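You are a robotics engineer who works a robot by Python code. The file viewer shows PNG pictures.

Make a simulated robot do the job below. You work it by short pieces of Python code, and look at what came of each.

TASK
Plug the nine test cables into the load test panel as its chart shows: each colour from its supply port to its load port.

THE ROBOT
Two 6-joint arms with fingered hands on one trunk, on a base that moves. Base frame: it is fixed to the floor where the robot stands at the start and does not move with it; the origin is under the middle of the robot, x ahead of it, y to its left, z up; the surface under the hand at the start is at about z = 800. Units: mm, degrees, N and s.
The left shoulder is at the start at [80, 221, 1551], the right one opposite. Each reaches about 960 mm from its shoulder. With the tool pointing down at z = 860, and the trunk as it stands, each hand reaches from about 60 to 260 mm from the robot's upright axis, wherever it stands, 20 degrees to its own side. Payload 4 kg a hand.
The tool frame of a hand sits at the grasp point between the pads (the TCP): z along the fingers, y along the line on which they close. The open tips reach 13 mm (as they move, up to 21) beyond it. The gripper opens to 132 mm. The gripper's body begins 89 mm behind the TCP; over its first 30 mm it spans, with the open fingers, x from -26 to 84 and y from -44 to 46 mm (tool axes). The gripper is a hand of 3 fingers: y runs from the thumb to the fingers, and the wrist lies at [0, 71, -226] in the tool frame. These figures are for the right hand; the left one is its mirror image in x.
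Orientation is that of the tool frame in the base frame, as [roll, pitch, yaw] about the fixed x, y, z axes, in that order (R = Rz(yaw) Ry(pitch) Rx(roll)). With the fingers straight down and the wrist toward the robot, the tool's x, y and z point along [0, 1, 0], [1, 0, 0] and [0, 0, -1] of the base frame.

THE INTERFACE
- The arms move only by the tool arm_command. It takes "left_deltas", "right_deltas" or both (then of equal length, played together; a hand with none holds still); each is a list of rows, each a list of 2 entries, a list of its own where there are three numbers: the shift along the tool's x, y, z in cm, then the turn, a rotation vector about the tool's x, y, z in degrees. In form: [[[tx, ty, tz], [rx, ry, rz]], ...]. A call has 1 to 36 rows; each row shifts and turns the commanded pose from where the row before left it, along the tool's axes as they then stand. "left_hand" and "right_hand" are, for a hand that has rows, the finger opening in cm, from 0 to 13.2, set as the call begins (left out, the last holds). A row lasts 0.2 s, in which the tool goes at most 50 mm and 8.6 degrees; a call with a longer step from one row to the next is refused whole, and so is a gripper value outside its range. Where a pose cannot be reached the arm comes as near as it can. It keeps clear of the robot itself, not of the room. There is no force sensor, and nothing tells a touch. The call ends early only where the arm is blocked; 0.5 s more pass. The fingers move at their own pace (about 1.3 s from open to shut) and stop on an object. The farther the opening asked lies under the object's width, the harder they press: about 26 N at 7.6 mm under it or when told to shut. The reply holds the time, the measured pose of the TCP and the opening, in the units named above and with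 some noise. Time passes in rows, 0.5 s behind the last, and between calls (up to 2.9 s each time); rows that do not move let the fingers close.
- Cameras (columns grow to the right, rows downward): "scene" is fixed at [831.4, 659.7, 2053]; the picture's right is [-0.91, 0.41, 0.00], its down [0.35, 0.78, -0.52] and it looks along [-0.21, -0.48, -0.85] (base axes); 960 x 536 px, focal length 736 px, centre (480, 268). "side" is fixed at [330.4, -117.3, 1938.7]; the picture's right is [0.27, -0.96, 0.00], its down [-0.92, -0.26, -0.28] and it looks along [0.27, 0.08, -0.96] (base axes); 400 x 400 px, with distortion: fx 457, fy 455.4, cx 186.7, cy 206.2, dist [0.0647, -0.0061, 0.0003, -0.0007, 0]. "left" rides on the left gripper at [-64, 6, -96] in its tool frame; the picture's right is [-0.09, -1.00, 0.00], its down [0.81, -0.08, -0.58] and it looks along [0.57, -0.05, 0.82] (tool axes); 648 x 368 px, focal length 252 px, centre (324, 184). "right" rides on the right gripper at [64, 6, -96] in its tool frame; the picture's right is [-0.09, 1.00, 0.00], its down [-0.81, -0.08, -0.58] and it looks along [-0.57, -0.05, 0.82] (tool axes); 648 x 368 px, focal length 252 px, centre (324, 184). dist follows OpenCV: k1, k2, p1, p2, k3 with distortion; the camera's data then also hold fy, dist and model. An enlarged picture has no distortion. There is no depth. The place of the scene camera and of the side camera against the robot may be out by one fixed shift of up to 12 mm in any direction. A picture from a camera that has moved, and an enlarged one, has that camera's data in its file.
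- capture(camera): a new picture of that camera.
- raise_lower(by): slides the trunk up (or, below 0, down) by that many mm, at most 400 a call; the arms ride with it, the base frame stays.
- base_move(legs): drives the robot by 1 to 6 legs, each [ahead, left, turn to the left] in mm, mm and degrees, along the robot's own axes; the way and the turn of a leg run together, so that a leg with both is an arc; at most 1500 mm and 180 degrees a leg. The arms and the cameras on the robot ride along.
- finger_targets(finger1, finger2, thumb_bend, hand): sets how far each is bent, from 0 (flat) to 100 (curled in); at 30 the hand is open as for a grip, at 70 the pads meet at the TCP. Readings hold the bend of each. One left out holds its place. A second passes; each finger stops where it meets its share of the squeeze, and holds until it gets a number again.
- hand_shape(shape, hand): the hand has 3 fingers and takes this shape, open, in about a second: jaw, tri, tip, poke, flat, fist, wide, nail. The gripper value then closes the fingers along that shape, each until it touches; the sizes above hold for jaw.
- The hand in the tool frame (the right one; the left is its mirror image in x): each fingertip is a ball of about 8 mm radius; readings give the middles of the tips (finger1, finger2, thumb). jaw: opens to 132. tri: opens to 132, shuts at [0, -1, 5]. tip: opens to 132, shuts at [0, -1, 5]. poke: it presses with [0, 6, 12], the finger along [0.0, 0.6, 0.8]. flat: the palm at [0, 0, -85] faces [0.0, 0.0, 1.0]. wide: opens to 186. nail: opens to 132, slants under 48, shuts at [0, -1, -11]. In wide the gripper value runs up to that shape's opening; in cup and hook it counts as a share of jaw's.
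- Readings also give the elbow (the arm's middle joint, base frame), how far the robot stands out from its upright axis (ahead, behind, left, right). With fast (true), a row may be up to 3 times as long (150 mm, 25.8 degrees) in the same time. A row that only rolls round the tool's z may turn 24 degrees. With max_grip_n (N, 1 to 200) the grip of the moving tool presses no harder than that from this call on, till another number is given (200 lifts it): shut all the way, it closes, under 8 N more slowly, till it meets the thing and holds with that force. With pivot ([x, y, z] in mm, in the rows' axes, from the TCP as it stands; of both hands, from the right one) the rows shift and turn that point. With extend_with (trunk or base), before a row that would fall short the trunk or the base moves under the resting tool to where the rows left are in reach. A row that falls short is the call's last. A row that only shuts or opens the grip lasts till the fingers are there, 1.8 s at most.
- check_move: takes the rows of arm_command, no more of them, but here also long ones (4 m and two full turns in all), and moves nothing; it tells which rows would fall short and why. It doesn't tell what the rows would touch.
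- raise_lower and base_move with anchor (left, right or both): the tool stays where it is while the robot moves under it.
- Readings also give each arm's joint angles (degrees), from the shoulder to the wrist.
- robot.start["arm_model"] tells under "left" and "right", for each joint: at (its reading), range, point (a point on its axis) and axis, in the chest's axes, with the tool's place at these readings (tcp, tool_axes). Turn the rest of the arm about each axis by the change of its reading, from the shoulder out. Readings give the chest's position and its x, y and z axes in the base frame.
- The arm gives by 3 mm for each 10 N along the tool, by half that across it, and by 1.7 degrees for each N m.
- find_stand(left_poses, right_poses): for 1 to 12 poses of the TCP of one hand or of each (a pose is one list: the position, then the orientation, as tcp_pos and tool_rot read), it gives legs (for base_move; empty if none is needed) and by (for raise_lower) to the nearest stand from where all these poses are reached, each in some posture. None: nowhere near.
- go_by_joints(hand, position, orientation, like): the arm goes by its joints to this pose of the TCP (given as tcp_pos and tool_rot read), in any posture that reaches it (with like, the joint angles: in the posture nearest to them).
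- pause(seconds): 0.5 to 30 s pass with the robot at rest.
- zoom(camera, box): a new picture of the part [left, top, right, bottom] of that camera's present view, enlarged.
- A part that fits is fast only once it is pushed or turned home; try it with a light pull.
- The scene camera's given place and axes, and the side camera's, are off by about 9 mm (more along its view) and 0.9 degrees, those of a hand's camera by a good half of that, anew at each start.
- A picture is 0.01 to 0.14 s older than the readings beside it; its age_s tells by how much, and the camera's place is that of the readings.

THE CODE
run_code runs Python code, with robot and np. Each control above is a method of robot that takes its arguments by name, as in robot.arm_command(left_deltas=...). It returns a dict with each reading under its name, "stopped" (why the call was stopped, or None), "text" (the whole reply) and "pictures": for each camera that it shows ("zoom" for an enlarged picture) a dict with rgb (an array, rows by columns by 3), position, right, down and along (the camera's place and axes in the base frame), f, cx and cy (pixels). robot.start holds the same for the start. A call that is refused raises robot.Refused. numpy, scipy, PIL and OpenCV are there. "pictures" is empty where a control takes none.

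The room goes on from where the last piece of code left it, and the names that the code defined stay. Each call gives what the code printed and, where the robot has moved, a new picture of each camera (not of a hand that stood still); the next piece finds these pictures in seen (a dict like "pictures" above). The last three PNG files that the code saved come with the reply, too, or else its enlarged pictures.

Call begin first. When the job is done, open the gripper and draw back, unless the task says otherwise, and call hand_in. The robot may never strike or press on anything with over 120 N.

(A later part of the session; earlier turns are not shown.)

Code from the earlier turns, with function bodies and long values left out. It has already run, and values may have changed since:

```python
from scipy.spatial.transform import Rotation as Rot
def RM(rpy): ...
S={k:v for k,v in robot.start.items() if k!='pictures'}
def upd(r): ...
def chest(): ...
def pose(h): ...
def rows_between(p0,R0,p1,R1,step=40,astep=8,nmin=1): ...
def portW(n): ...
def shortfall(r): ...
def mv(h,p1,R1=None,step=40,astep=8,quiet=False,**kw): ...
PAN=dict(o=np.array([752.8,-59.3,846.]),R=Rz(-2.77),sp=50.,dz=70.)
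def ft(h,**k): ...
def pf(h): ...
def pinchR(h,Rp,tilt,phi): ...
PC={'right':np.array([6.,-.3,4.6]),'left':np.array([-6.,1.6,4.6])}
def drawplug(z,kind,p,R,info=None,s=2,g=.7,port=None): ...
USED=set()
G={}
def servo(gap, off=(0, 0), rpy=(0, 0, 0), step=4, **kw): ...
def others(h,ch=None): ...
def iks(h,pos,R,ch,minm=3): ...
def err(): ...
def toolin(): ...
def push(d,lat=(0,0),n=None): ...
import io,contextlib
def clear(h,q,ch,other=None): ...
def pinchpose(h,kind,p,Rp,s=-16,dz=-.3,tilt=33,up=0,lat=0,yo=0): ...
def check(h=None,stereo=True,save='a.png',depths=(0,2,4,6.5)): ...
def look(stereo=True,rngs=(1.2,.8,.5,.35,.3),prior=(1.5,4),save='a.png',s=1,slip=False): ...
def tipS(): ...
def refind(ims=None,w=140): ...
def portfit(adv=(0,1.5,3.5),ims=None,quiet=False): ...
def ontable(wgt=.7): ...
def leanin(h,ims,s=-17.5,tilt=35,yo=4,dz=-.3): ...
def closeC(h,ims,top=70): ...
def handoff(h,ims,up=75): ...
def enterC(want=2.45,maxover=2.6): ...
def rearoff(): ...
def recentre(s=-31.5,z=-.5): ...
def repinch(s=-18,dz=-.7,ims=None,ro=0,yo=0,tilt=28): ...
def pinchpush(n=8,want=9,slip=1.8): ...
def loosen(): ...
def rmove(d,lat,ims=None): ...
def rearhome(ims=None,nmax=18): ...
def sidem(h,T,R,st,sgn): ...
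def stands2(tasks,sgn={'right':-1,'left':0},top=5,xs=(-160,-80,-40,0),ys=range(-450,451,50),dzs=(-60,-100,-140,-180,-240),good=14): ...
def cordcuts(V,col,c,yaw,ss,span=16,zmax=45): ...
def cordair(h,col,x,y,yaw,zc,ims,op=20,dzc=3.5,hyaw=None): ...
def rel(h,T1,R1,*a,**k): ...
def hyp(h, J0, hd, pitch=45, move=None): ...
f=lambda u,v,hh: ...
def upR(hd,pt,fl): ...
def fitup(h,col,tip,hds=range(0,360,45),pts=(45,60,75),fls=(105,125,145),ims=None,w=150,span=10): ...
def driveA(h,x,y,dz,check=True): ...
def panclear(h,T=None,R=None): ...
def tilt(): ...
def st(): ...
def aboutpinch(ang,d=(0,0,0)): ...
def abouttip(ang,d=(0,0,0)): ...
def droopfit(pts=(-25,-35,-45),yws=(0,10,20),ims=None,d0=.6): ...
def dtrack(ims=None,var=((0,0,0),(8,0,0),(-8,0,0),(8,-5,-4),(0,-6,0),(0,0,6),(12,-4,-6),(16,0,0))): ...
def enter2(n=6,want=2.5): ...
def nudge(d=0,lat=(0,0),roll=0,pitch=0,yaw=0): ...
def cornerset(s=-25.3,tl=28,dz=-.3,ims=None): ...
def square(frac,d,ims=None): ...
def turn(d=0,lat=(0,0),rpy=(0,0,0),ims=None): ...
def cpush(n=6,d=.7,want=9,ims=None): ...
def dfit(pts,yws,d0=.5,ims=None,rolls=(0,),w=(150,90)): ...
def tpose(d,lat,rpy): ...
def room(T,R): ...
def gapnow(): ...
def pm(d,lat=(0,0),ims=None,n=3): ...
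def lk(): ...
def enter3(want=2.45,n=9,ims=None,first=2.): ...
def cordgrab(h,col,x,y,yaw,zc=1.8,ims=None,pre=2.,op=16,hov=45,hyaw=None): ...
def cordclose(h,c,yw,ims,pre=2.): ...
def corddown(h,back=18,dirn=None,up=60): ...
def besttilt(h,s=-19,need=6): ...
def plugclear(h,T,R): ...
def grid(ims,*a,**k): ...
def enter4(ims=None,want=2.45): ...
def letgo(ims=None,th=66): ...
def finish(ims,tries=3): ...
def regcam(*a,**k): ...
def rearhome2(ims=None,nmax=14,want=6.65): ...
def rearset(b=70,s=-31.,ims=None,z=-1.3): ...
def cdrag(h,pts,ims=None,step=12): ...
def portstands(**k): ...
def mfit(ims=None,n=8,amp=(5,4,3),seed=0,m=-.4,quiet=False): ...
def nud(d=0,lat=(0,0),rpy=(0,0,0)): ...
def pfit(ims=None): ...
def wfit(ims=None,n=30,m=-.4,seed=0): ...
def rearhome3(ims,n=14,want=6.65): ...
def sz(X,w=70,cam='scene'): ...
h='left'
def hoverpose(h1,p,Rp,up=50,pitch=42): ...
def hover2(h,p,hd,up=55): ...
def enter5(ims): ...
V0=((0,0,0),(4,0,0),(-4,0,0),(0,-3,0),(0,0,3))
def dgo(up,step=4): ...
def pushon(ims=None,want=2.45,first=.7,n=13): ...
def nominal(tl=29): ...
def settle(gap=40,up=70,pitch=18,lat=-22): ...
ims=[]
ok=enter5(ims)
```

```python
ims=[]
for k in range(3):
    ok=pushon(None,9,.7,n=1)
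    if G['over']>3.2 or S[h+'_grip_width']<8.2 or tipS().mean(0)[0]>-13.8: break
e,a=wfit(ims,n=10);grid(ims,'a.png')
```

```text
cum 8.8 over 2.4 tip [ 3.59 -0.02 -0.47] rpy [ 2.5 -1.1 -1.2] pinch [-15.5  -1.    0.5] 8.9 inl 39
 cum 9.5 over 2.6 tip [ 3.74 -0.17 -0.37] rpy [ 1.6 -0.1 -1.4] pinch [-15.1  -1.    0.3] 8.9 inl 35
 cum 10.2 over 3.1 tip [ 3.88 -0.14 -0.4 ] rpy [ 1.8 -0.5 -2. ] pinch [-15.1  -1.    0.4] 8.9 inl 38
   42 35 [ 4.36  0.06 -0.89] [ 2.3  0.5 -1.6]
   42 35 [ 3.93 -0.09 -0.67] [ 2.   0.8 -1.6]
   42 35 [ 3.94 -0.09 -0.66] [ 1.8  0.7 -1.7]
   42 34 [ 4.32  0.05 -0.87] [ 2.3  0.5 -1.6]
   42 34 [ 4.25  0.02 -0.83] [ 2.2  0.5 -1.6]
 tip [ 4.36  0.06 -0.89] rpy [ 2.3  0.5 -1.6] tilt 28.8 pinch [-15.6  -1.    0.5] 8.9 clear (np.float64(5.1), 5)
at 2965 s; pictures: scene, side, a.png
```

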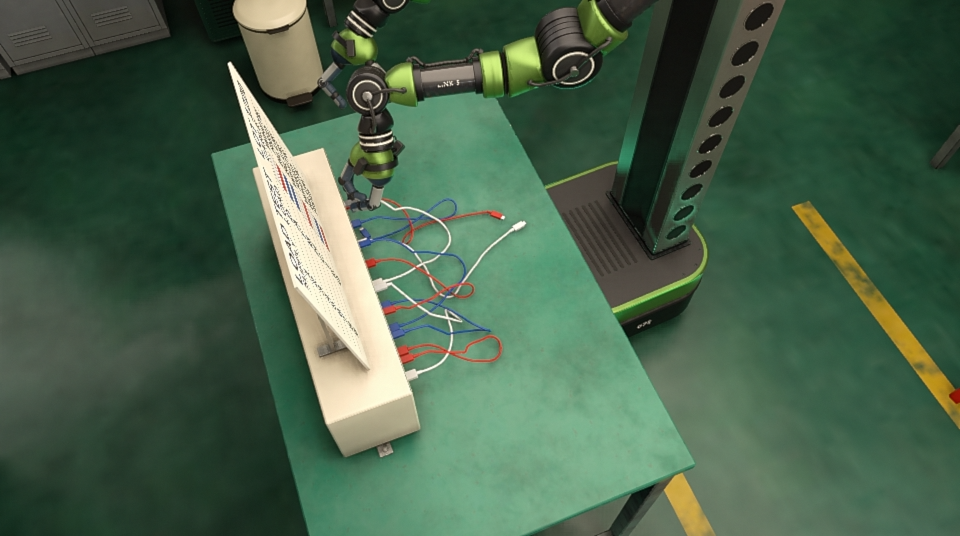

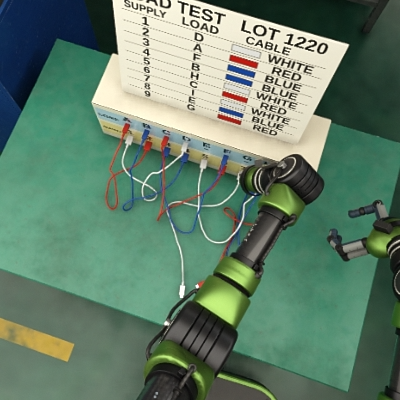

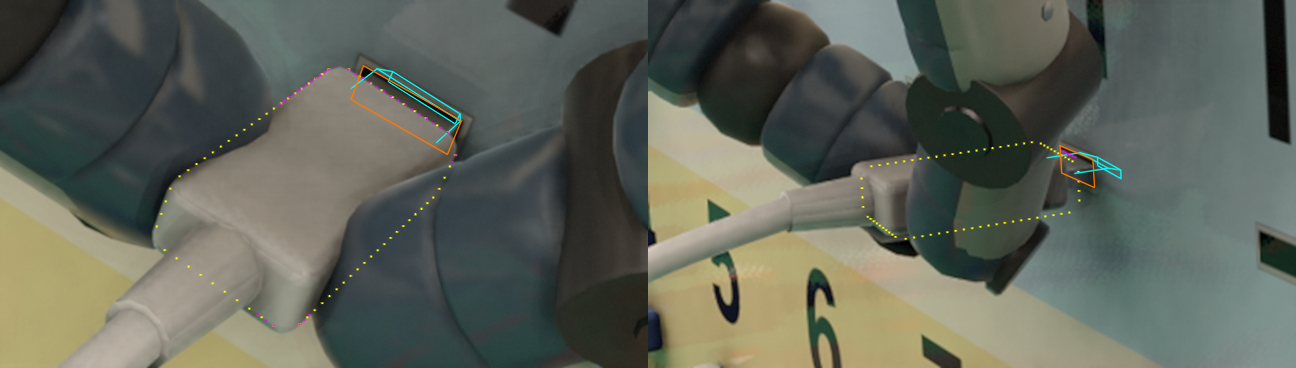

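```python
def cradle(ims,low=-14,y=1.5):
    h=G['h'];push(-max(0,G['over']-1),-G['lat']*.5,n=2)
    with contextlib.redirect_stdout(io.StringIO()): pfit()
    T,R=pose(h);Rr=pinchR(h,PAN['R'],25,34);Rc=R@G['RT'].T@Rr;P=[portW(G['port'])+PAN['R']@v-Rr@PC[h]+T-G['T'] for v in([-35.5,y,-2.5],[-35,y,low])]
    rows=rows_between(T,R,P[0],Rc,10,7)+rows_between(P[0],Rc,P[1],Rc,14,7)
    ft(h,finger1=65,thumb_bend=65);r=upd(robot.arm_command(**{h+'_deltas':rows}));ft(h,finger1=70,thumb_bend=70);print(len(rows),r['stopped'],shortfall(r))
    dfit((-3,-10,-17,-25),(-8,0),d0=2.2,rolls=(3,),w=(116,72));dtrack(ims,var=V0);pf(h)
ims=[];cradle(ims);grid(ims,'a.png')
```

```text
3 None []
 inl 106 tip [ 2.87 -0.29 -0.  ] rpy [ 1.7  0.1 -2.4] tips [[-29.8, -10.3, -12.9], [-30.8, 10.3, -12.4]]
 inl 105 tip [ 2.92 -0.26 -0.04] rpy [ 1.7  0.2 -2.4] tips [[-29.8, -10.3, -12.9], [-30.8, 10.3, -12.4]]
[70.0, 100.0, 70.0] [[-11.5, 7.9, 5.0], [12.1, -22.7, -44.0], [0.2, -9.0, 4.0]] 5.4 fingers
at 2969 s; pictures: scene, left, side, a.png
```

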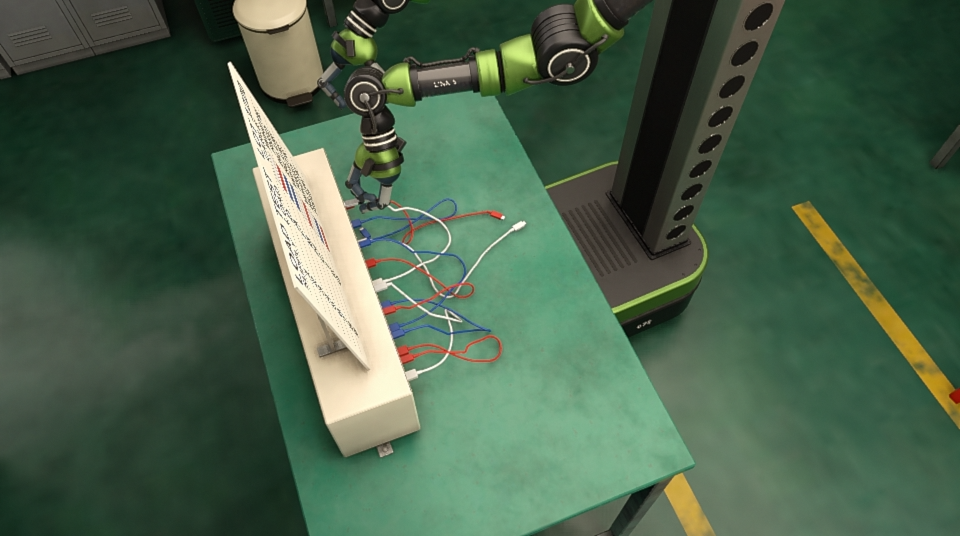

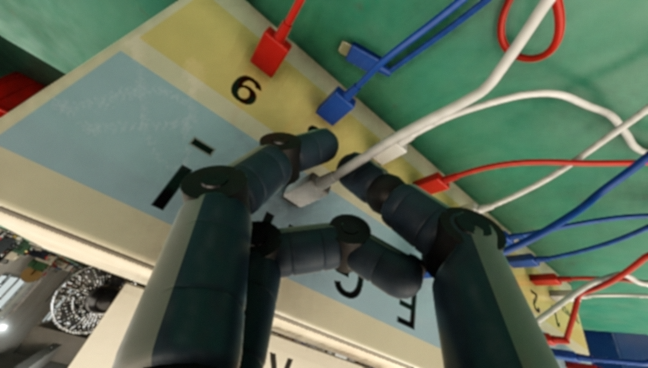

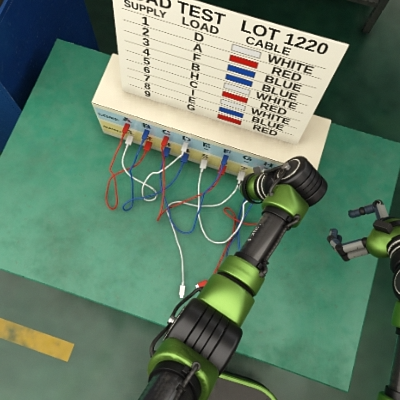

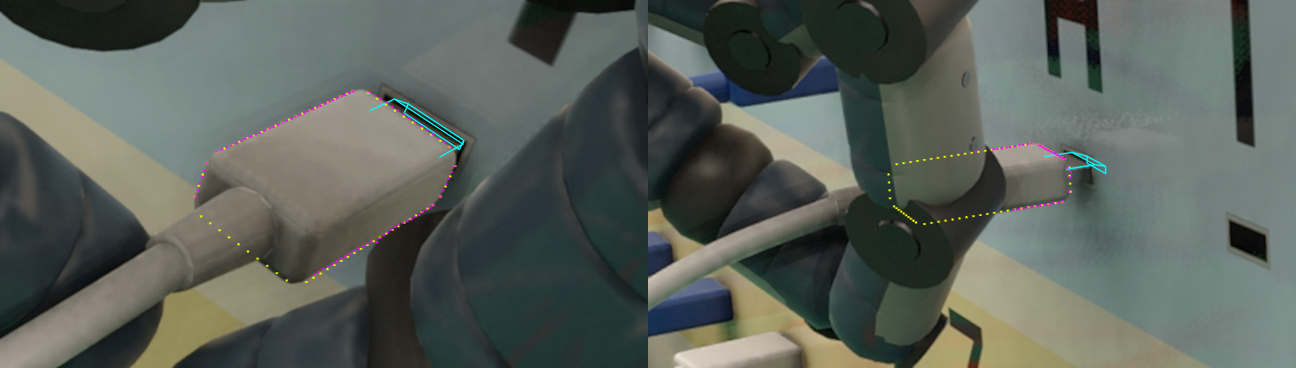

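```python
def liftcradle(z=-2.1):
    for k in range(8):
        e,a=err();t=tipS().mean(0)
        if t[2]>z-.6 and a[1]>-3: break
        up=min(7,max(z-t[2]-1.5*(t[2]<z-4),0))+(min(2.,-a[1]*.3) if t[2]>z-1.5 and a[1]<-2 else 0)
        push(np.clip(-30.9-t[0],-1.5,1.5),(np.clip(-t[1]*.8,-2,2) if t[2]<z-1 else np.clip(a[2]*.15,-1,1),max(up,.5)),n=3);portfit(adv=(0,))
    G['t0']=toolin();G['cum']=0;G['lat']=np.zeros(2);G['over']=0
ims=[];liftcradle();ok=rearhome3(ims);pf(h);print(ok);grid(ims,'a.png')
```

```text
inl 84 tip [ 3.01 -0.39  0.05] rpy [ 2.1 -0.4 -3.7] tips [[-29.9, -10.6, -6.8], [-31.4, 9.9, -6.4]]
 inl 96 tip [ 2.9  -0.42  0.08] rpy [ 1.9  1.6 -4. ] tips [[-29.4, -10.7, -5.5], [-31.1, 9.8, -5.1]]
 inl 97 tip [ 2.74 -0.46  0.08] rpy [ 1.7  4.1 -4.2] tips [[-29.6, -11.6, -3.4], [-32.0, 10.3, -3.5]]
 inl 104 tip [ 2.84 -0.46  0.03] rpy [ 1.3  5.8 -4.3] tips [[-30.1, -11.1, -4.7], [-32.1, 10.2, -3.4]]
 inl 96 tip [ 2.69 -0.55  0.06] rpy [ 0.4  8.9 -5.9] tips [[-30.1, -10.4, -3.0], [-32.9, 10.6, -2.8]]
 inl 99 tip [ 2.65 -0.37  0.05] rpy [ 0.6  6.2 -6.4] tips [[-30.1, -10.7, -2.1], [-31.3, 10.2, -3.7]]
 inl 90 tip [ 3.25 -0.49  0.  ] rpy [  0.7   0.4 -11. ] tips [[-28.8, -16.6, 4.4], [-37.0, 10.3, 3.1]]
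d 0.3 lat [-0.8  0.1] depth 1.99 rpy [ 0.7 -7.3 -9.5] tips [-29.1  -5.1   9.7] inl 88 over 0.6 gap 5.8
[70.0, 100.0, 68.0] [[-11.6, 8.0, 3.9], [12.3, -21.5, -44.8], [0.3, -9.1, 2.7]] 5.8 fingers
False
at 2978 s; pictures: scene, left, side, a.png
```

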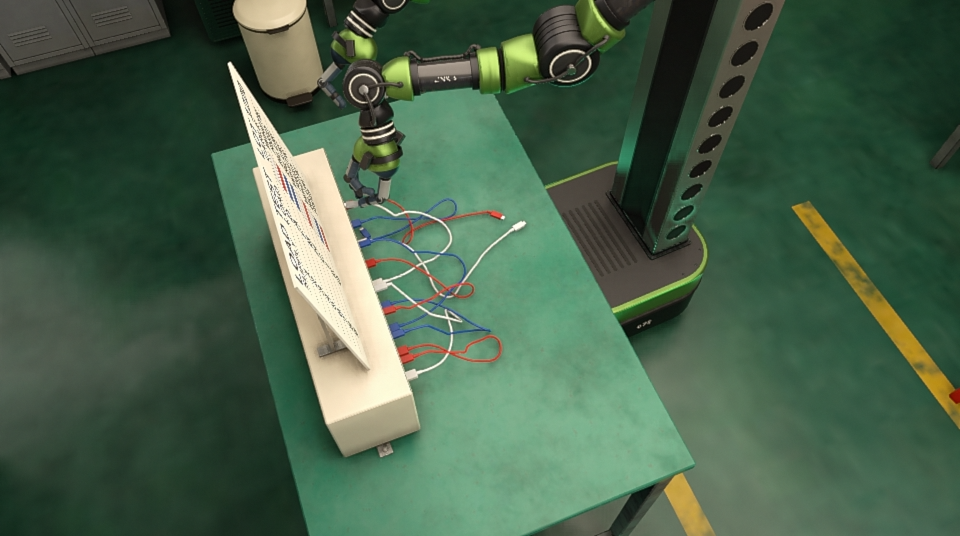

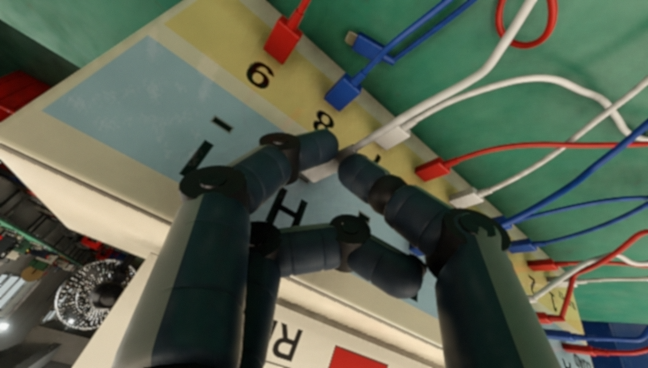

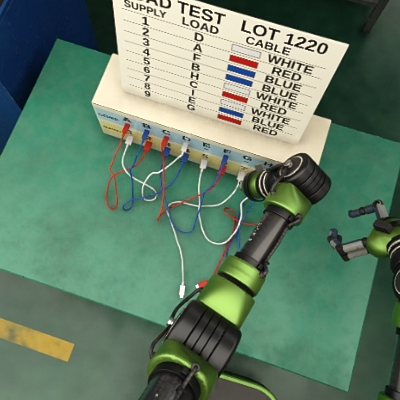

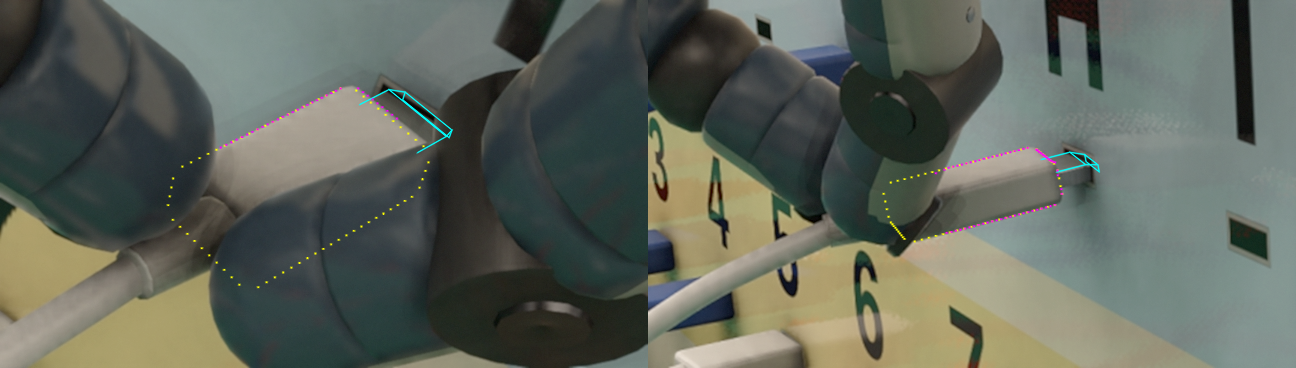

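```python
ims=[];dfit((-6,-14,-22),(-14,-8),d0=1.8,rolls=(3,),w=(116,72));e,a=err()
def recradle(ims,low=-9):
    h=G['h'];T,R=pose(h);t=tipS().mean(0);Rp=G['R']
    P=[T+Rp@(np.array(v)-t) for v in([-32,0,max(t[2],4)],[-32,0,low])]
    rows=rows_between(T,R,P[0],R,10,7)+rows_between(P[0],R,P[1],R,10,7)
    ft(h,finger1=65,thumb_bend=65);upd(robot.arm_command(**{h+'_deltas':rows}));ft(h,finger1=70,thumb_bend=71);a=err()[1]
    dfit((a[1]+3,a[1]-4,a[1]-12),(a[2]-3,a[2]+4),d0=1.8,rolls=(3,),w=(116,72));dtrack(ims,var=V0);pf(h)
if a[1]>-22 and G['inf']['inl']>60: recradle(ims)
else: dtrack(ims)
grid(ims,'a.png')
```

```text
inl 92 tip [ 2.17 -0.5   0.15] rpy [  0.8  -7.7 -10.5] tips [[-26.7, -15.8, 9.2], [-30.5, 4.6, 10.7]]
 inl 88 tip [ 2.06 -0.63  0.2 ] rpy [  0.9  -7.8 -11.5] tips [[-30.6, -10.6, -10.0], [-33.1, 8.7, -8.9]]
 inl 85 tip [ 2.13 -0.36 -0.08] rpy [  0.7  -6.3 -10.2] tips [[-30.6, -10.0, -10.7], [-32.6, 9.4, -9.6]]
[70.0, 100.0, 71.0] [[-11.9, 7.6, 4.5], [12.3, -21.5, -44.8], [0.3, -7.7, 4.1]] 4.2 fingers
at 2981 s; pictures: scene, left, side, a.png
```

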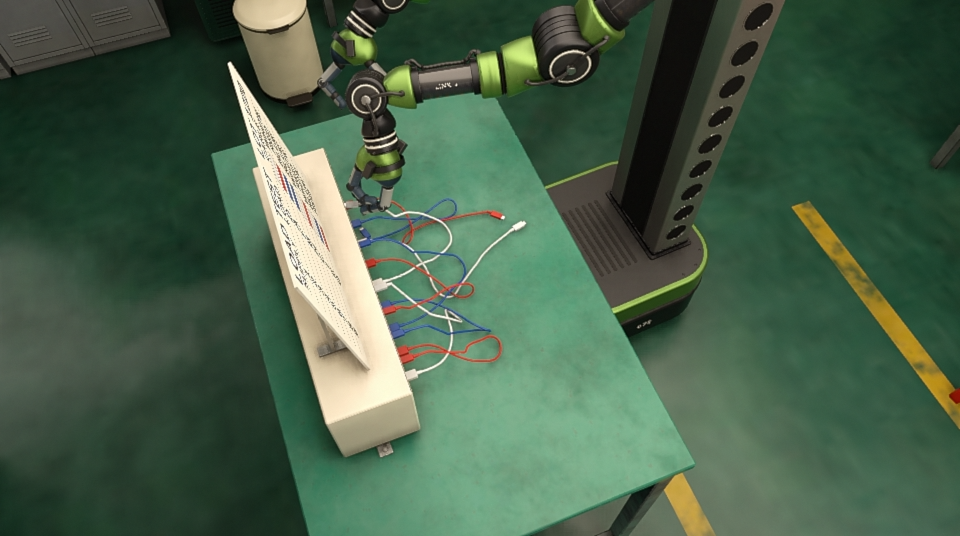

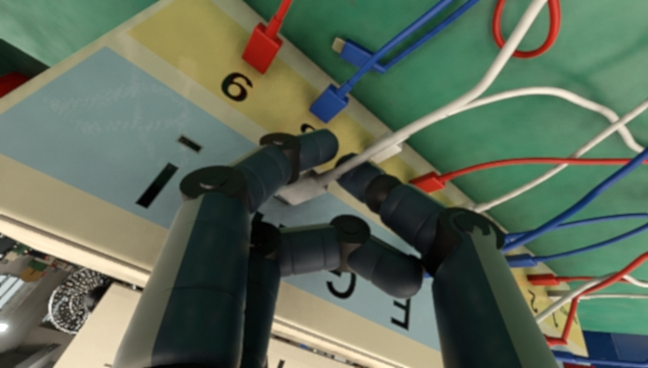

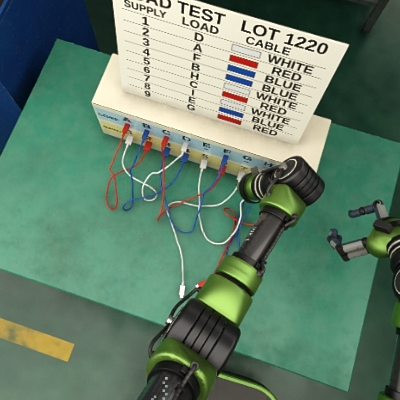

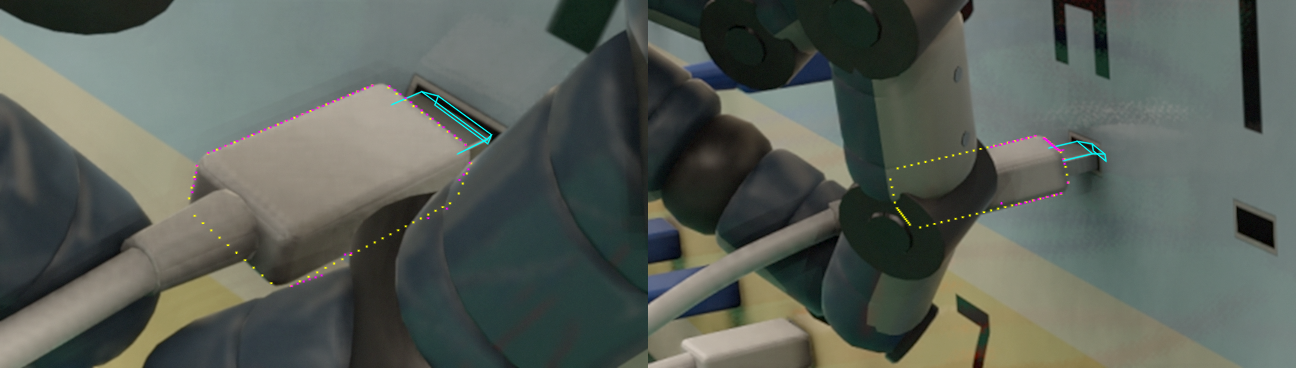

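```python
ims=[];ft(h,finger1=68,thumb_bend=68);portfit(adv=(0,))
for k in range(3):
    t=tipS().mean(0)
    if abs(t[1])<.8 and abs(t[2]+2.3)<.7 and abs(t[0]+31)<1.1: break
    d=G['R']@([-31,0,-2.3]-t);d[2]=min(d[2],6.5);rel(h,G['T']+d,G['RT'],step=3);portfit(adv=(0,))
ft(h,finger1=69,thumb_bend=69);ft(h,finger1=70,thumb_bend=70);e,a=portfit(adv=(0,));pf(h)
G['t0']=toolin();G['cum']=0;G['lat']=np.zeros(2);G['over']=0
for k in range(7):
    t=tipS().mean(0)
    if (abs(a[1])<2.5 and abs(a[2])<2.5) or t[2]>0 or abs(t[1])>2.5: break
    e,a=rmove(.6 if t[0]<-29.8 else .15,(np.clip(a[2]*.2,-1.4,1.4),np.clip(-a[1]*.18,-.5,1.1)))
ims+=[drawplug(z,'C',G['p'],G['R'],G['inf'],s=1) for z in G['zs']];grid(ims,'a.png')
```

```text
inl 82 tip [ 2.14 -0.26 -0.21] rpy [ 0.4 -5.7 -9.8] tips [[-28.0, -11.9, -9.7], [-35.6, 13.2, -10.3]]
 inl 88 tip [ 2.08 -0.39 -0.07] rpy [  2.3  -7.9 -11. ] tips [[-27.0, -13.3, -1.8], [-35.2, 11.5, -2.9]]
 inl 81 tip [ 2.12 -0.47  0.12] rpy [  2.   -9.3 -13.1] tips [[-26.7, -13.6, -1.2], [-35.8, 10.9, -1.8]]
 inl 79 tip [ 1.97 -0.61  0.12] rpy [  2.5  -9.4 -15.1] tips [[-25.5, -13.3, -1.7], [-35.5, 10.9, -2.3]]
 inl 85 tip [ 1.99 -0.51  0.17] rpy [  5.5 -15.6 -14.2] tips [[-30.4, -9.2, -0.4], [-33.2, 9.8, 0.6]]
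[71.0, 100.0, 70.0] [[-11.5, 5.6, 5.7], [12.3, -21.5, -44.8], [0.8, -9.2, 4.5]] 3.5 fingers
at 2987 s; pictures: scene, left, side, a.png
```

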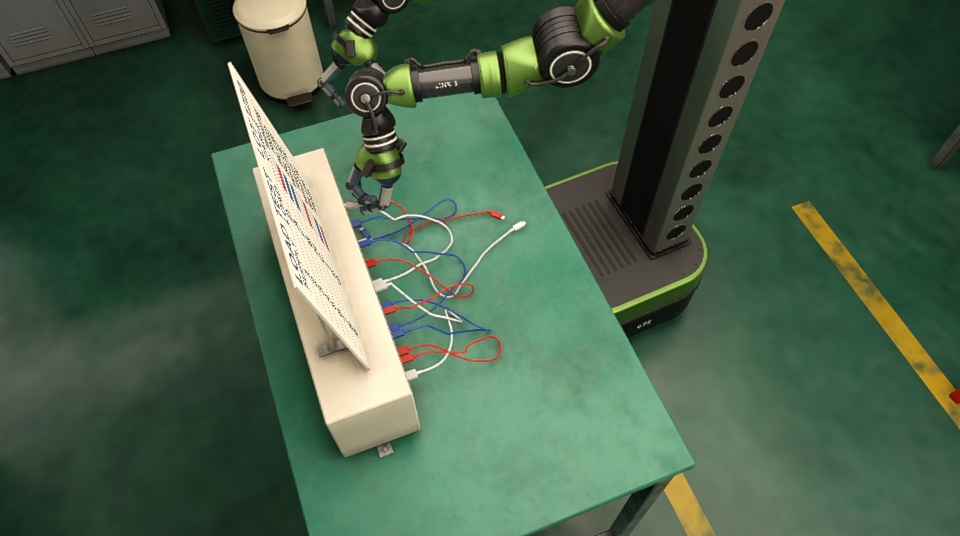

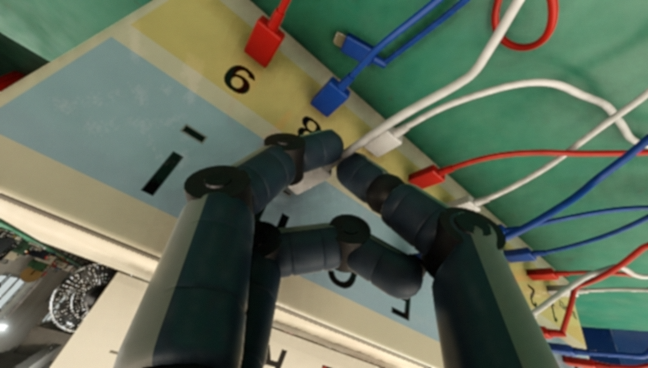

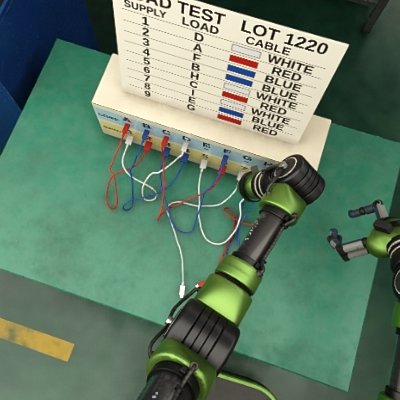

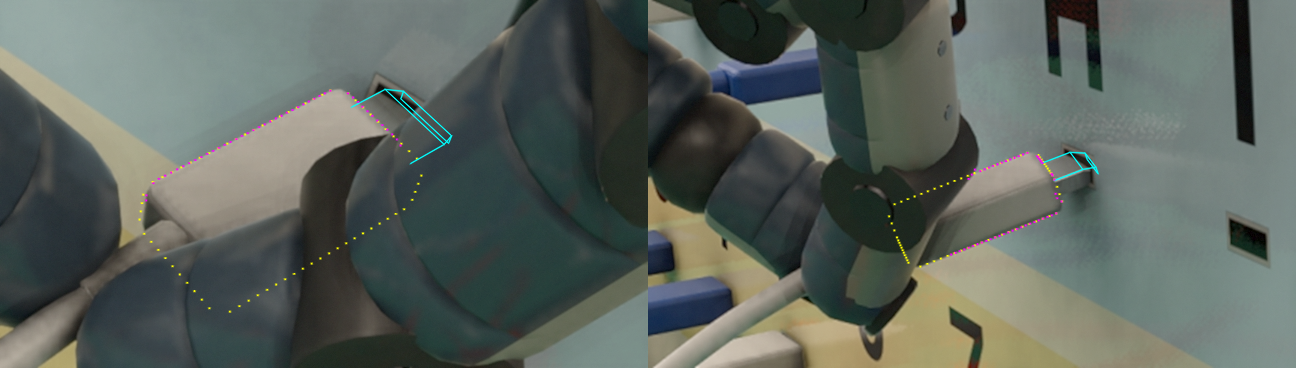

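```python
def arc(stepdeg=4.,inw=.25,n=8,ims=None):
    h=G['h']
    for k in range(n):
        e,a=err();t=tipS().mean(0);m=np.abs(a[1:]).max()
        if m<2.: break
        f=min(1,stepdeg/m);Rn=PAN['R']@RM([a[0],a[1]*(1-f),a[2]*(1-f)]);v=t-[6.5,0,0]
        rel(h,G['T']+(Rn-G['R'])@v+PAN['R'][:,0]*inw,G['RT'],step=1.);G['R']=PAN['R']@RM([a[0],a[1]*(1-f*.7),a[2]*(1-f*.7)]);e,a=portfit(adv=(0,));t=tipS().mean(0);print('    gap',S[h+'_grip_width'])
        if t[2]>1.8 or e[0]<1.5 or G['inf']['inl']<45 or abs(t[1])>2.5: break
    if ims is not None: ims+=[drawplug(z,'C',G['p'],G['R'],G['inf'],s=1) for z in G['zs']]
ims=[];arc(ims=ims);pf(h);grid(ims,'a.png')
```

```text
inl 96 tip [ 1.9  -0.4   0.11] rpy [  3.5 -11.2 -11.3] tips [[-30.3, -10.1, 1.1], [-32.7, 9.9, 0.7]]
    gap 3.7
 inl 99 tip [ 1.79 -0.56  0.17] rpy [ 2.4 -7.5 -7.2] tips [[-30.5, -10.2, 1.0], [-31.5, 9.9, 0.6]]
    gap 3.7
 inl 101 tip [ 1.98 -0.47  0.14] rpy [ 1.3 -3.3 -4.2] tips [[-31.0, -10.4, 1.1], [-31.0, 9.7, 1.0]]
    gap 3.9
 inl 104 tip [ 2.15 -0.5   0.13] rpy [ 0.9 -0.1 -0.1] tips [[-31.5, -10.4, 1.0], [-30.1, 9.7, 1.1]]
    gap 4.1
[71.0, 100.0, 70.0] [[-11.6, 6.7, 4.1], [12.3, -21.5, -44.8], [0.8, -9.2, 4.5]] 4.1 fingers
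at 2991 s; pictures: scene, left, side, a.png
```

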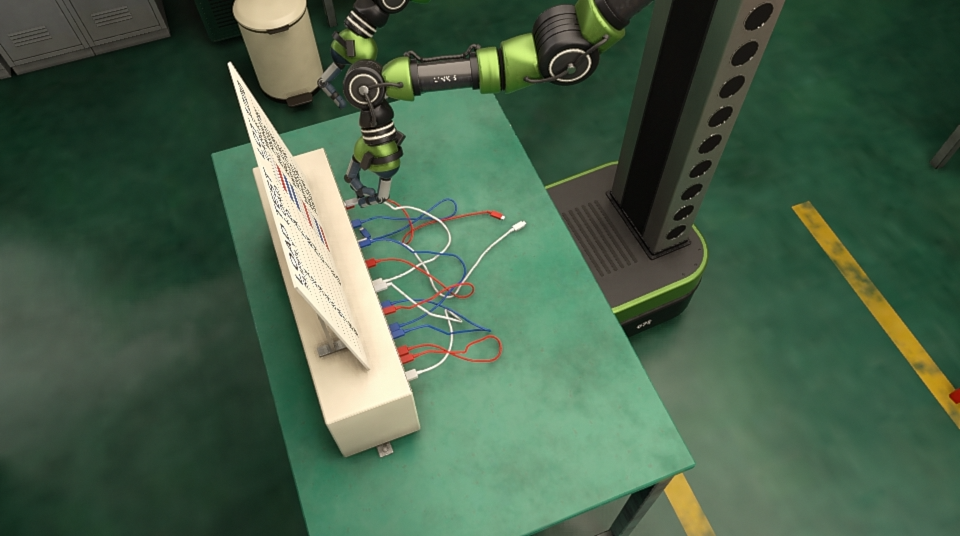

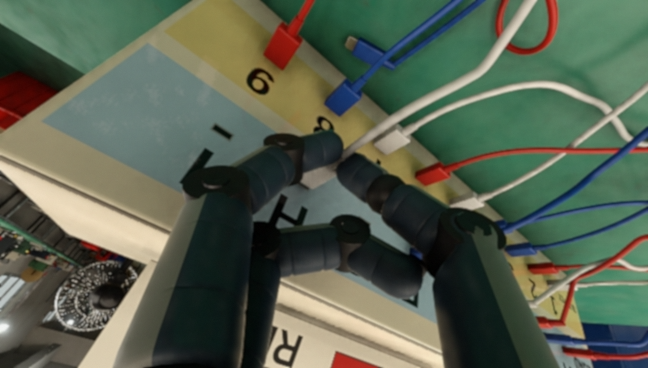

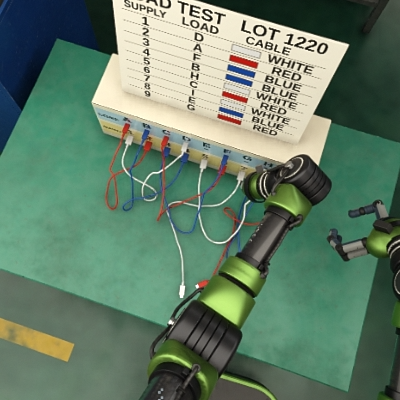

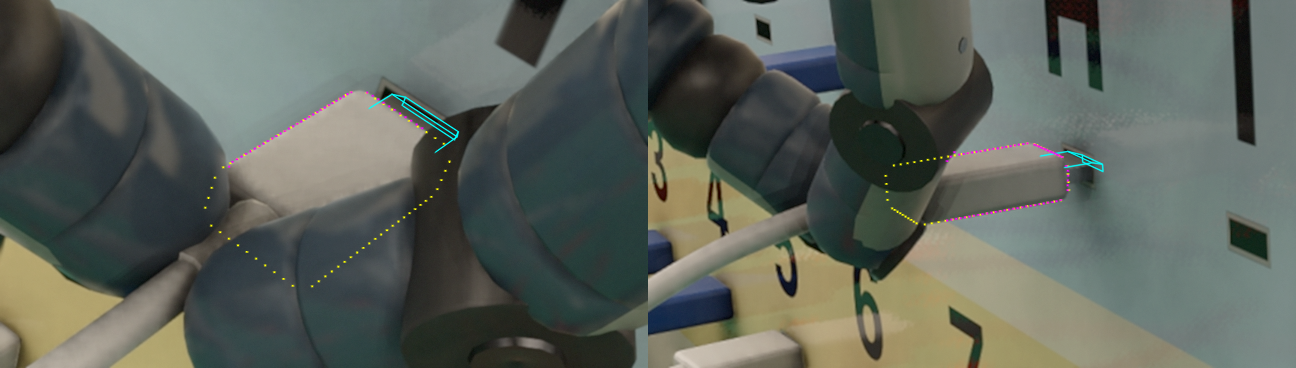

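```python
ims=[];G['t0']=toolin();G['cum']=0;G['lat']=np.zeros(2);G['over']=0
def rearhome4(ims,n=16,want=6.65):
    e,a=err();t=tipS().mean(0);done=0
    for k in range(n):
        lat=(np.clip(a[2]*.13,-.6,.6)*(abs(a[2])>1.8),np.clip(-a[1]*.14,-.6,.8)*(abs(a[1])>1.5)+.05)
        e,a=rmove((1.1 if t[0]<-30 else .75) if np.abs(a[1:]).max()<4 else .25,lat);t=tipS().mean(0)
        done+=e[0]>want and abs(a[2])<3
        if done>=2 or (done and G['over']>3.2) or np.abs(a[1:]).max()>8 or G['over']>7.5 or t[2]<-3.4 or t[2]>2.3 or abs(t[1])>3.8 or G['inf']['inl']<35 or t[0]>-26.3 or S[G['h']+'_grip_width']>8.5: break
    ims+=[drawplug(z,'C',G['p'],G['R'],G['inf'],s=1) for z in G['zs']];return e[0]>want
ok=rearhome4(ims);pf(h);print(ok);grid(ims,'a.png')
```

```text
d 1.1 lat [-0.  0.] depth 2.17 rpy [1.  0.3 0. ] tips [-30.5  -0.4   1. ] inl 103 over 0.7 gap 4.1
d 1.1 lat [0. 0.] depth 2.14 rpy [ 0.7  0.4 -0.2] tips [-29.6  -0.4   0.8] inl 103 over 1.0 gap 3.6
d 0.8 lat [-0.  0.] depth 2.15 rpy [ 0.8  0.6 -0.8] tips [-30.2  -0.5   0.5] inl 101 over 1.6 gap 3.6
d 1.1 lat [-0.  0.] depth 2.65 rpy [-0.3  1.2  0.8] tips [-25.9  -3.9   0.7] inl 97 over 0.4 gap 13.1
[64.0, 100.0, 69.0] [[-12.3, 14.8, 7.5], [12.3, -21.5, -44.8], [-0.1, -10.1, 3.7]] 13.1 fingers
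False
at 2995 s; pictures: scene, left, side, a.png
```

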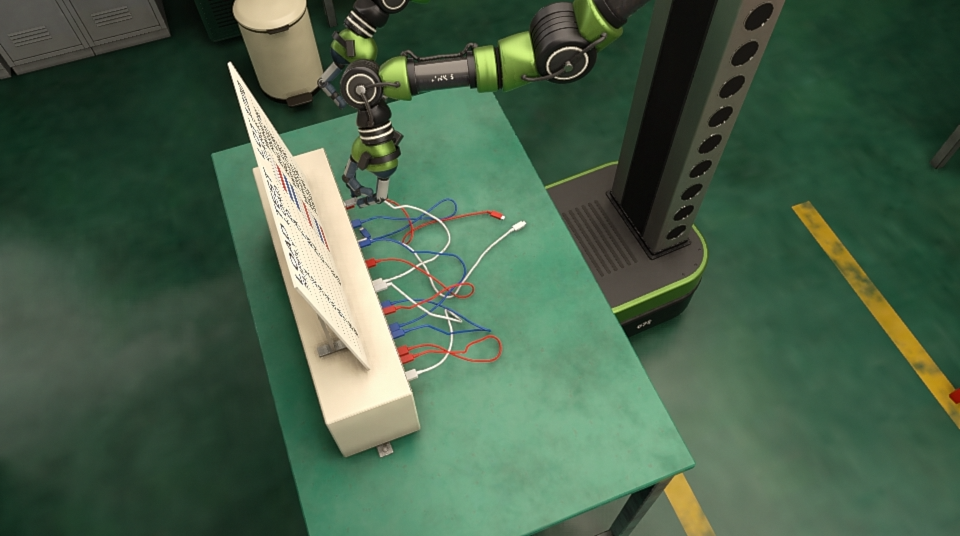

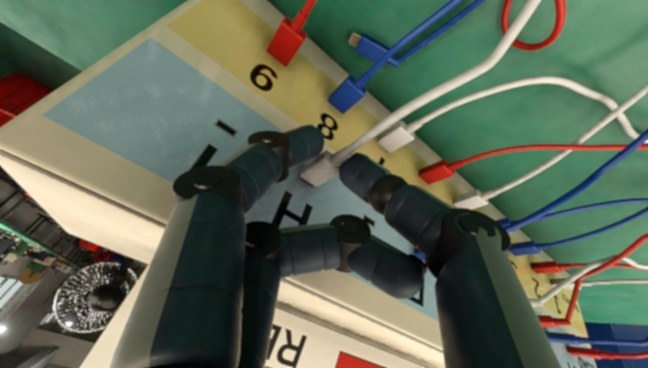

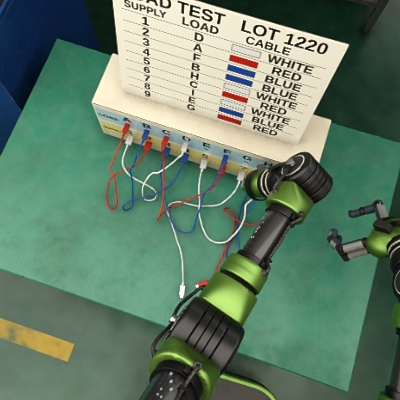

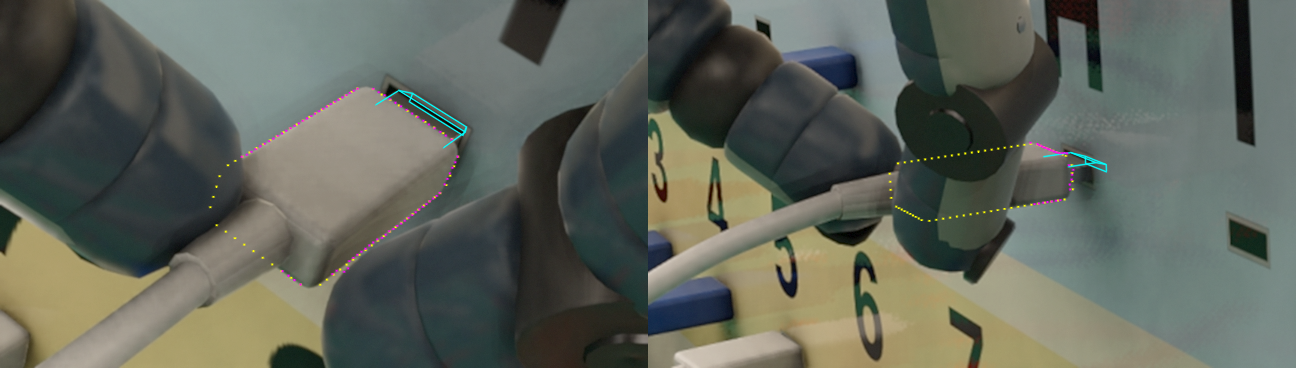

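```python
ims=[];print(np.round(tipS(),1));ft(h,finger1=67,thumb_bend=67);push(-2.5,(0.3,-5.),n=2);ft(h,finger1=70,thumb_bend=70);e,a=portfit(adv=(0,));pf(h)
for k in range(4):
    t=tipS().mean(0)
    if t[2]>-3.0 or a[1]>1.5: break
    push(np.clip(-30.3-t[0],-1,1),(np.clip(-t[1]*.5+a[2]*.15,-1,1),min(1.3,-2.4-t[2])),n=2);e,a=portfit(adv=(0,))
ims+=[drawplug(z,'C',G['p'],G['R'],G['inf'],s=1) for z in G['zs']];grid(ims,'a.png')
```

```text
[[-23.6 -17.6  -0.3]
 [-28.3   9.9   1.7]]
 inl 89 tip [ 2.1  -0.61  0.19] rpy [ 5.  -6.3  0.5] tips [[-30.4, -10.6, -0.1], [-29.1, 8.9, -0.4]]
[70.0, 100.0, 71.0] [[-12.6, 7.4, 5.2], [12.3, -21.5, -44.8], [-0.5, -8.0, 4.3]] 4.4 fingers
at 2998 s; pictures: scene, left, side, a.png
```

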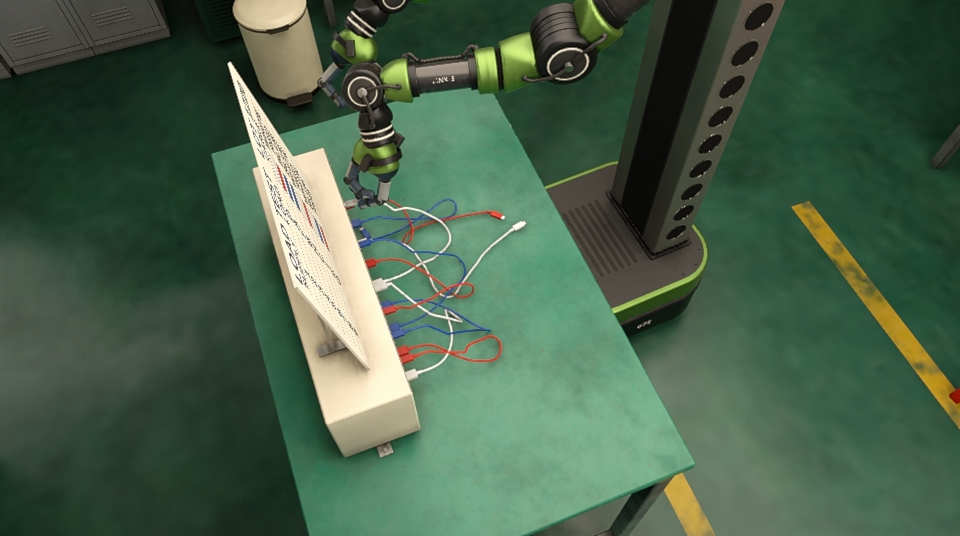

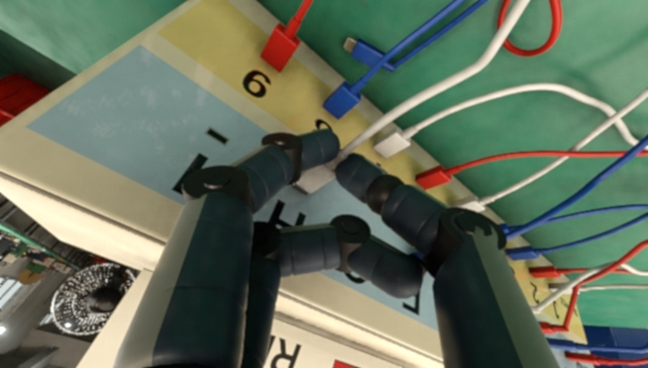

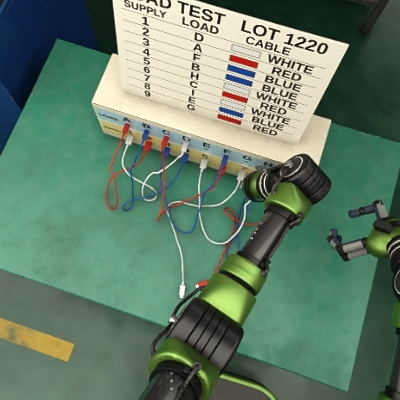

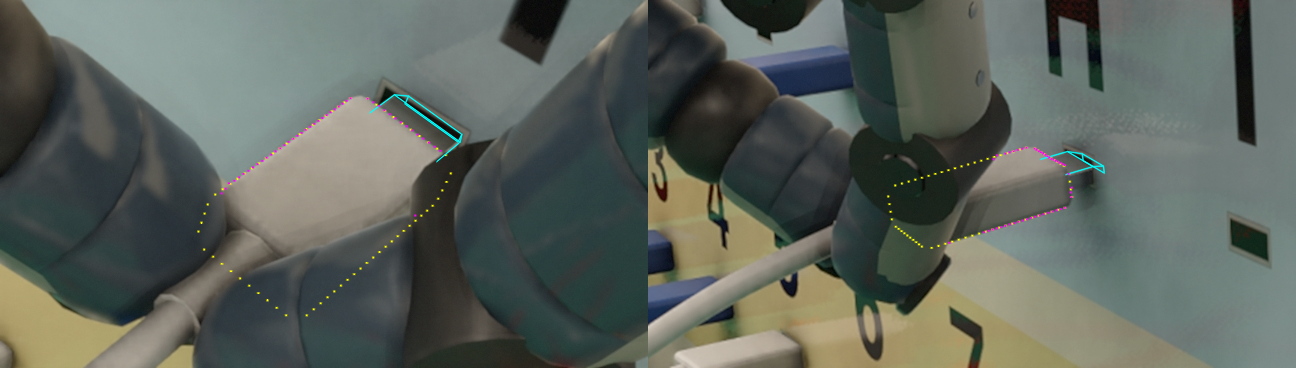

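```python
ims=[];arc(inw=.3);G['t0']=toolin();G['cum']=0;G['lat']=np.zeros(2);G['over']=0
def rearhome4(ims,n=20,want=6.65,d0=.6):
    e,a=err();t=tipS().mean(0);done=0
    for k in range(n):
        lat=(np.clip(a[2]*.13,-.6,.6)*(abs(a[2])>1.8),np.clip(-a[1]*.14,-.6,.8)*(abs(a[1])>1.5)+.05)
        e,a=rmove(d0 if np.abs(a[1:]).max()<4 else .25,lat);t=tipS().mean(0)
        done+=e[0]>want and abs(a[2])<3
        if done>=2 or (done and G['over']>3.2) or np.abs(a[1:]).max()>8 or G['over']>7.5 or t[2]<-3.4 or t[2]>2.3 or abs(t[1])>3.8 or G['inf']['inl']<35 or t[0]>-26.3 or S[G['h']+'_grip_width']>8.5: break
    ims+=[drawplug(z,'C',G['p'],G['R'],G['inf'],s=1) for z in G['zs']];return e[0]>want
ok=rearhome4(ims);pf(h);print(ok);grid(ims,'a.png')
```

```text
inl 95 tip [ 2.23 -0.45  0.17] rpy [ 6.  -0.9  0.7] tips [[-30.3, -10.8, -0.6], [-29.4, 9.0, -1.0]]
    gap 4.4
d 0.6 lat [0. 0.] depth 2.25 rpy [ 6.  -0.6  0.9] tips [-29.9  -0.7  -0.9] inl 94 over 0.6 gap 4.4
d 0.6 lat [0. 0.] depth 2.35 rpy [ 6.4 -0.7 -0.1] tips [-29.8  -0.9  -1. ] inl 90 over 1.0 gap 4.2
d 0.6 lat [-0.  0.] depth 2.34 rpy [ 1.7 -2.7 -1.8] tips [-28.9  -0.8  -0.9] inl 95 over 0.6 gap 5.8
d 0.6 lat [-0.2  0.4] depth 2.42 rpy [ 2.6 -1.6  1.6] tips [-28.6  -0.   -0.2] inl 87 over 1.2 gap 6.4
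d 0.6 lat [0.  0.3] depth 2.61 rpy [ 2.6 -0.3  1.8] tips [-28.5   0.3  -0.3] inl 94 over 1.7 gap 5.4
d 0.6 lat [0.2 0. ] depth 2.64 rpy [ 2.3 -1.6  2.1] tips [-27.9  -0.   -0.9] inl 89 over 2.2 gap 5.4
d 0.6 lat [0.3 0.3] depth 3.28 rpy [ 2.2 -0.5  1.9] tips [-28.1  -0.1  -0.9] inl 89 over 2.3 gap 5.4
d 0.6 lat [0.2 0. ] depth 3.37 rpy [ 2.2 -0.6  1.4] tips [-28.2  -0.2  -0.7] inl 88 over 3.0 gap 5.4
d 0.6 lat [0. 0.] depth 3.57 rpy [ 2.2 -1.9  1.5] tips [-28.   -0.1  -0.8] inl 85 over 3.2 gap 5.4
d 0.6 lat [0.  0.3] depth 4.26 rpy [ 1.5  0.5 -4.7] tips [-29.2  -0.9  -0.9] inl 80 over 1.8 gap 5.4
d 0.2 lat [-0.6  0. ] depth 4.35 rpy [ 3.4  0.1 -1.5] tips [-28.5  -0.7  -0. ] inl 80 over 2.8 gap 5.5
d 0.6 lat [-0.  0.] depth 4.43 rpy [ 3.4  0.1 -0.7] tips [-28.5  -0.6  -0. ] inl 84 over 3.3 gap 5.7
d 0.6 lat [-0.  0.] depth 4.54 rpy [ 3.5  0.2 -0.7] tips [-28.3  -0.5  -0.2] inl 77 over 3.6 gap 5.7
d 0.6 lat [-0.  0.] depth 6.06 rpy [ 4.8 -0.6  0.6] tips [-28.   -0.1  -0.4] inl 79 over 2.8 gap 5.6
d 0.6 lat [0. 0.] depth 6.67 rpy [4.2 0.3 2.3] tips [-28.2   0.2  -0.8] inl 80 over 3.0 gap 5.3
d 0.6 lat [0.3 0. ] depth 6.70 rpy [4.3 0.5 2.1] tips [-28.1   0.2  -1. ] inl 53 over 3.6 gap 5.3
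[70.0, 100.0, 69.0] [[-11.8, 8.1, 6.2], [12.3, -21.5, -44.8], [-0.2, -8.2, 2.8]] 5.3 fingers
True
at 3013 s; pictures: scene, left, side, a.png
```

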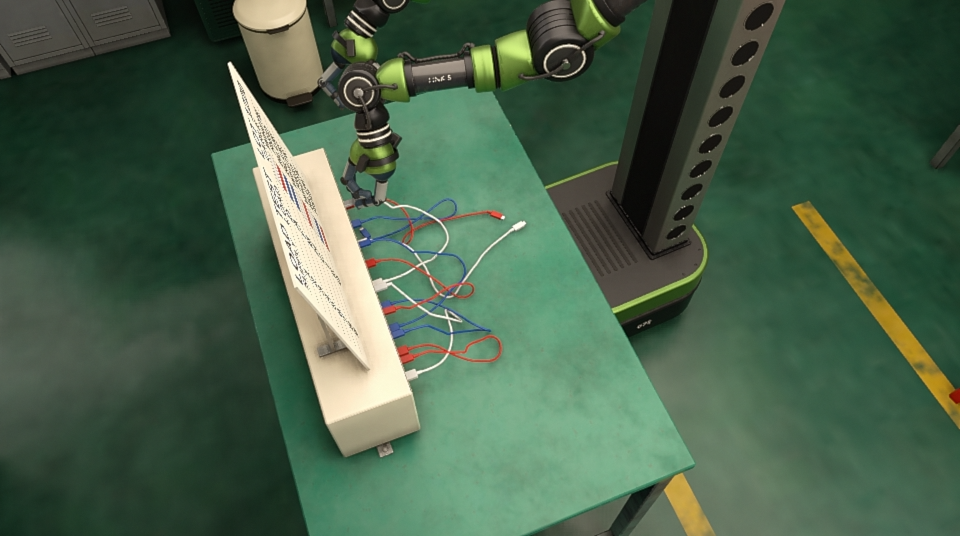

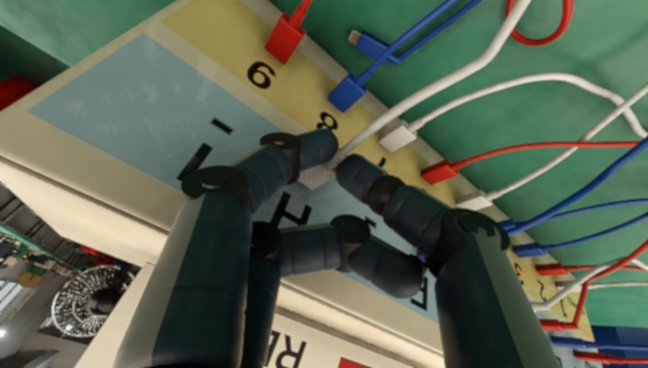

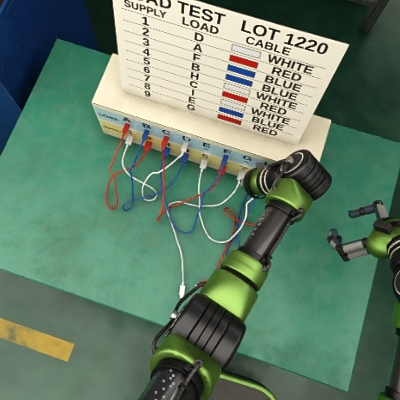

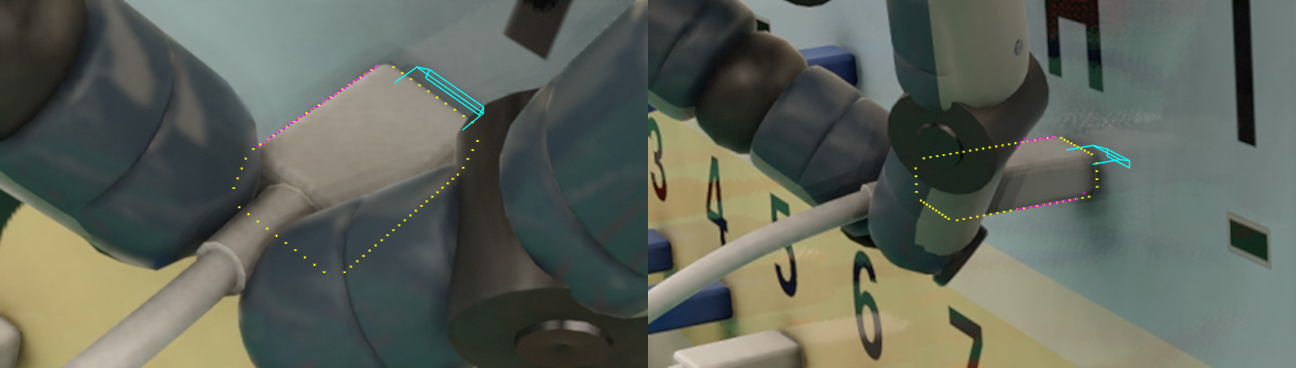

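```python
def rearoff():
    h=G['h'];push(-max(0,G['over']-1.5),(0,0),n=2);ft(h,finger1=65,thumb_bend=65);push(-4,(0,0),n=2);push(-3,(0,16),n=3);push(-2,(0,12),n=2);USED.add(G['port']);return check(depths=(0,1.5,3),save=None)
e,a=rmove(.5,(.2,0)); ims=rearoff(); grid(ims,'a.png')
```

```text
d 0.5 lat [0.2 0. ] depth 6.70 rpy [4.3 0.6 0.9] tips [-28.4   0.1  -0.1] inl 55 over 3.9 gap 5.0
 port H free fit 126 122 0.043 tip rel. port (in,left,up) [ 6.94 -0.07  0.11] rpy [ 3.16  0.68 -0.67]
at 3018 s; pictures: scene, left, side, a.png
```

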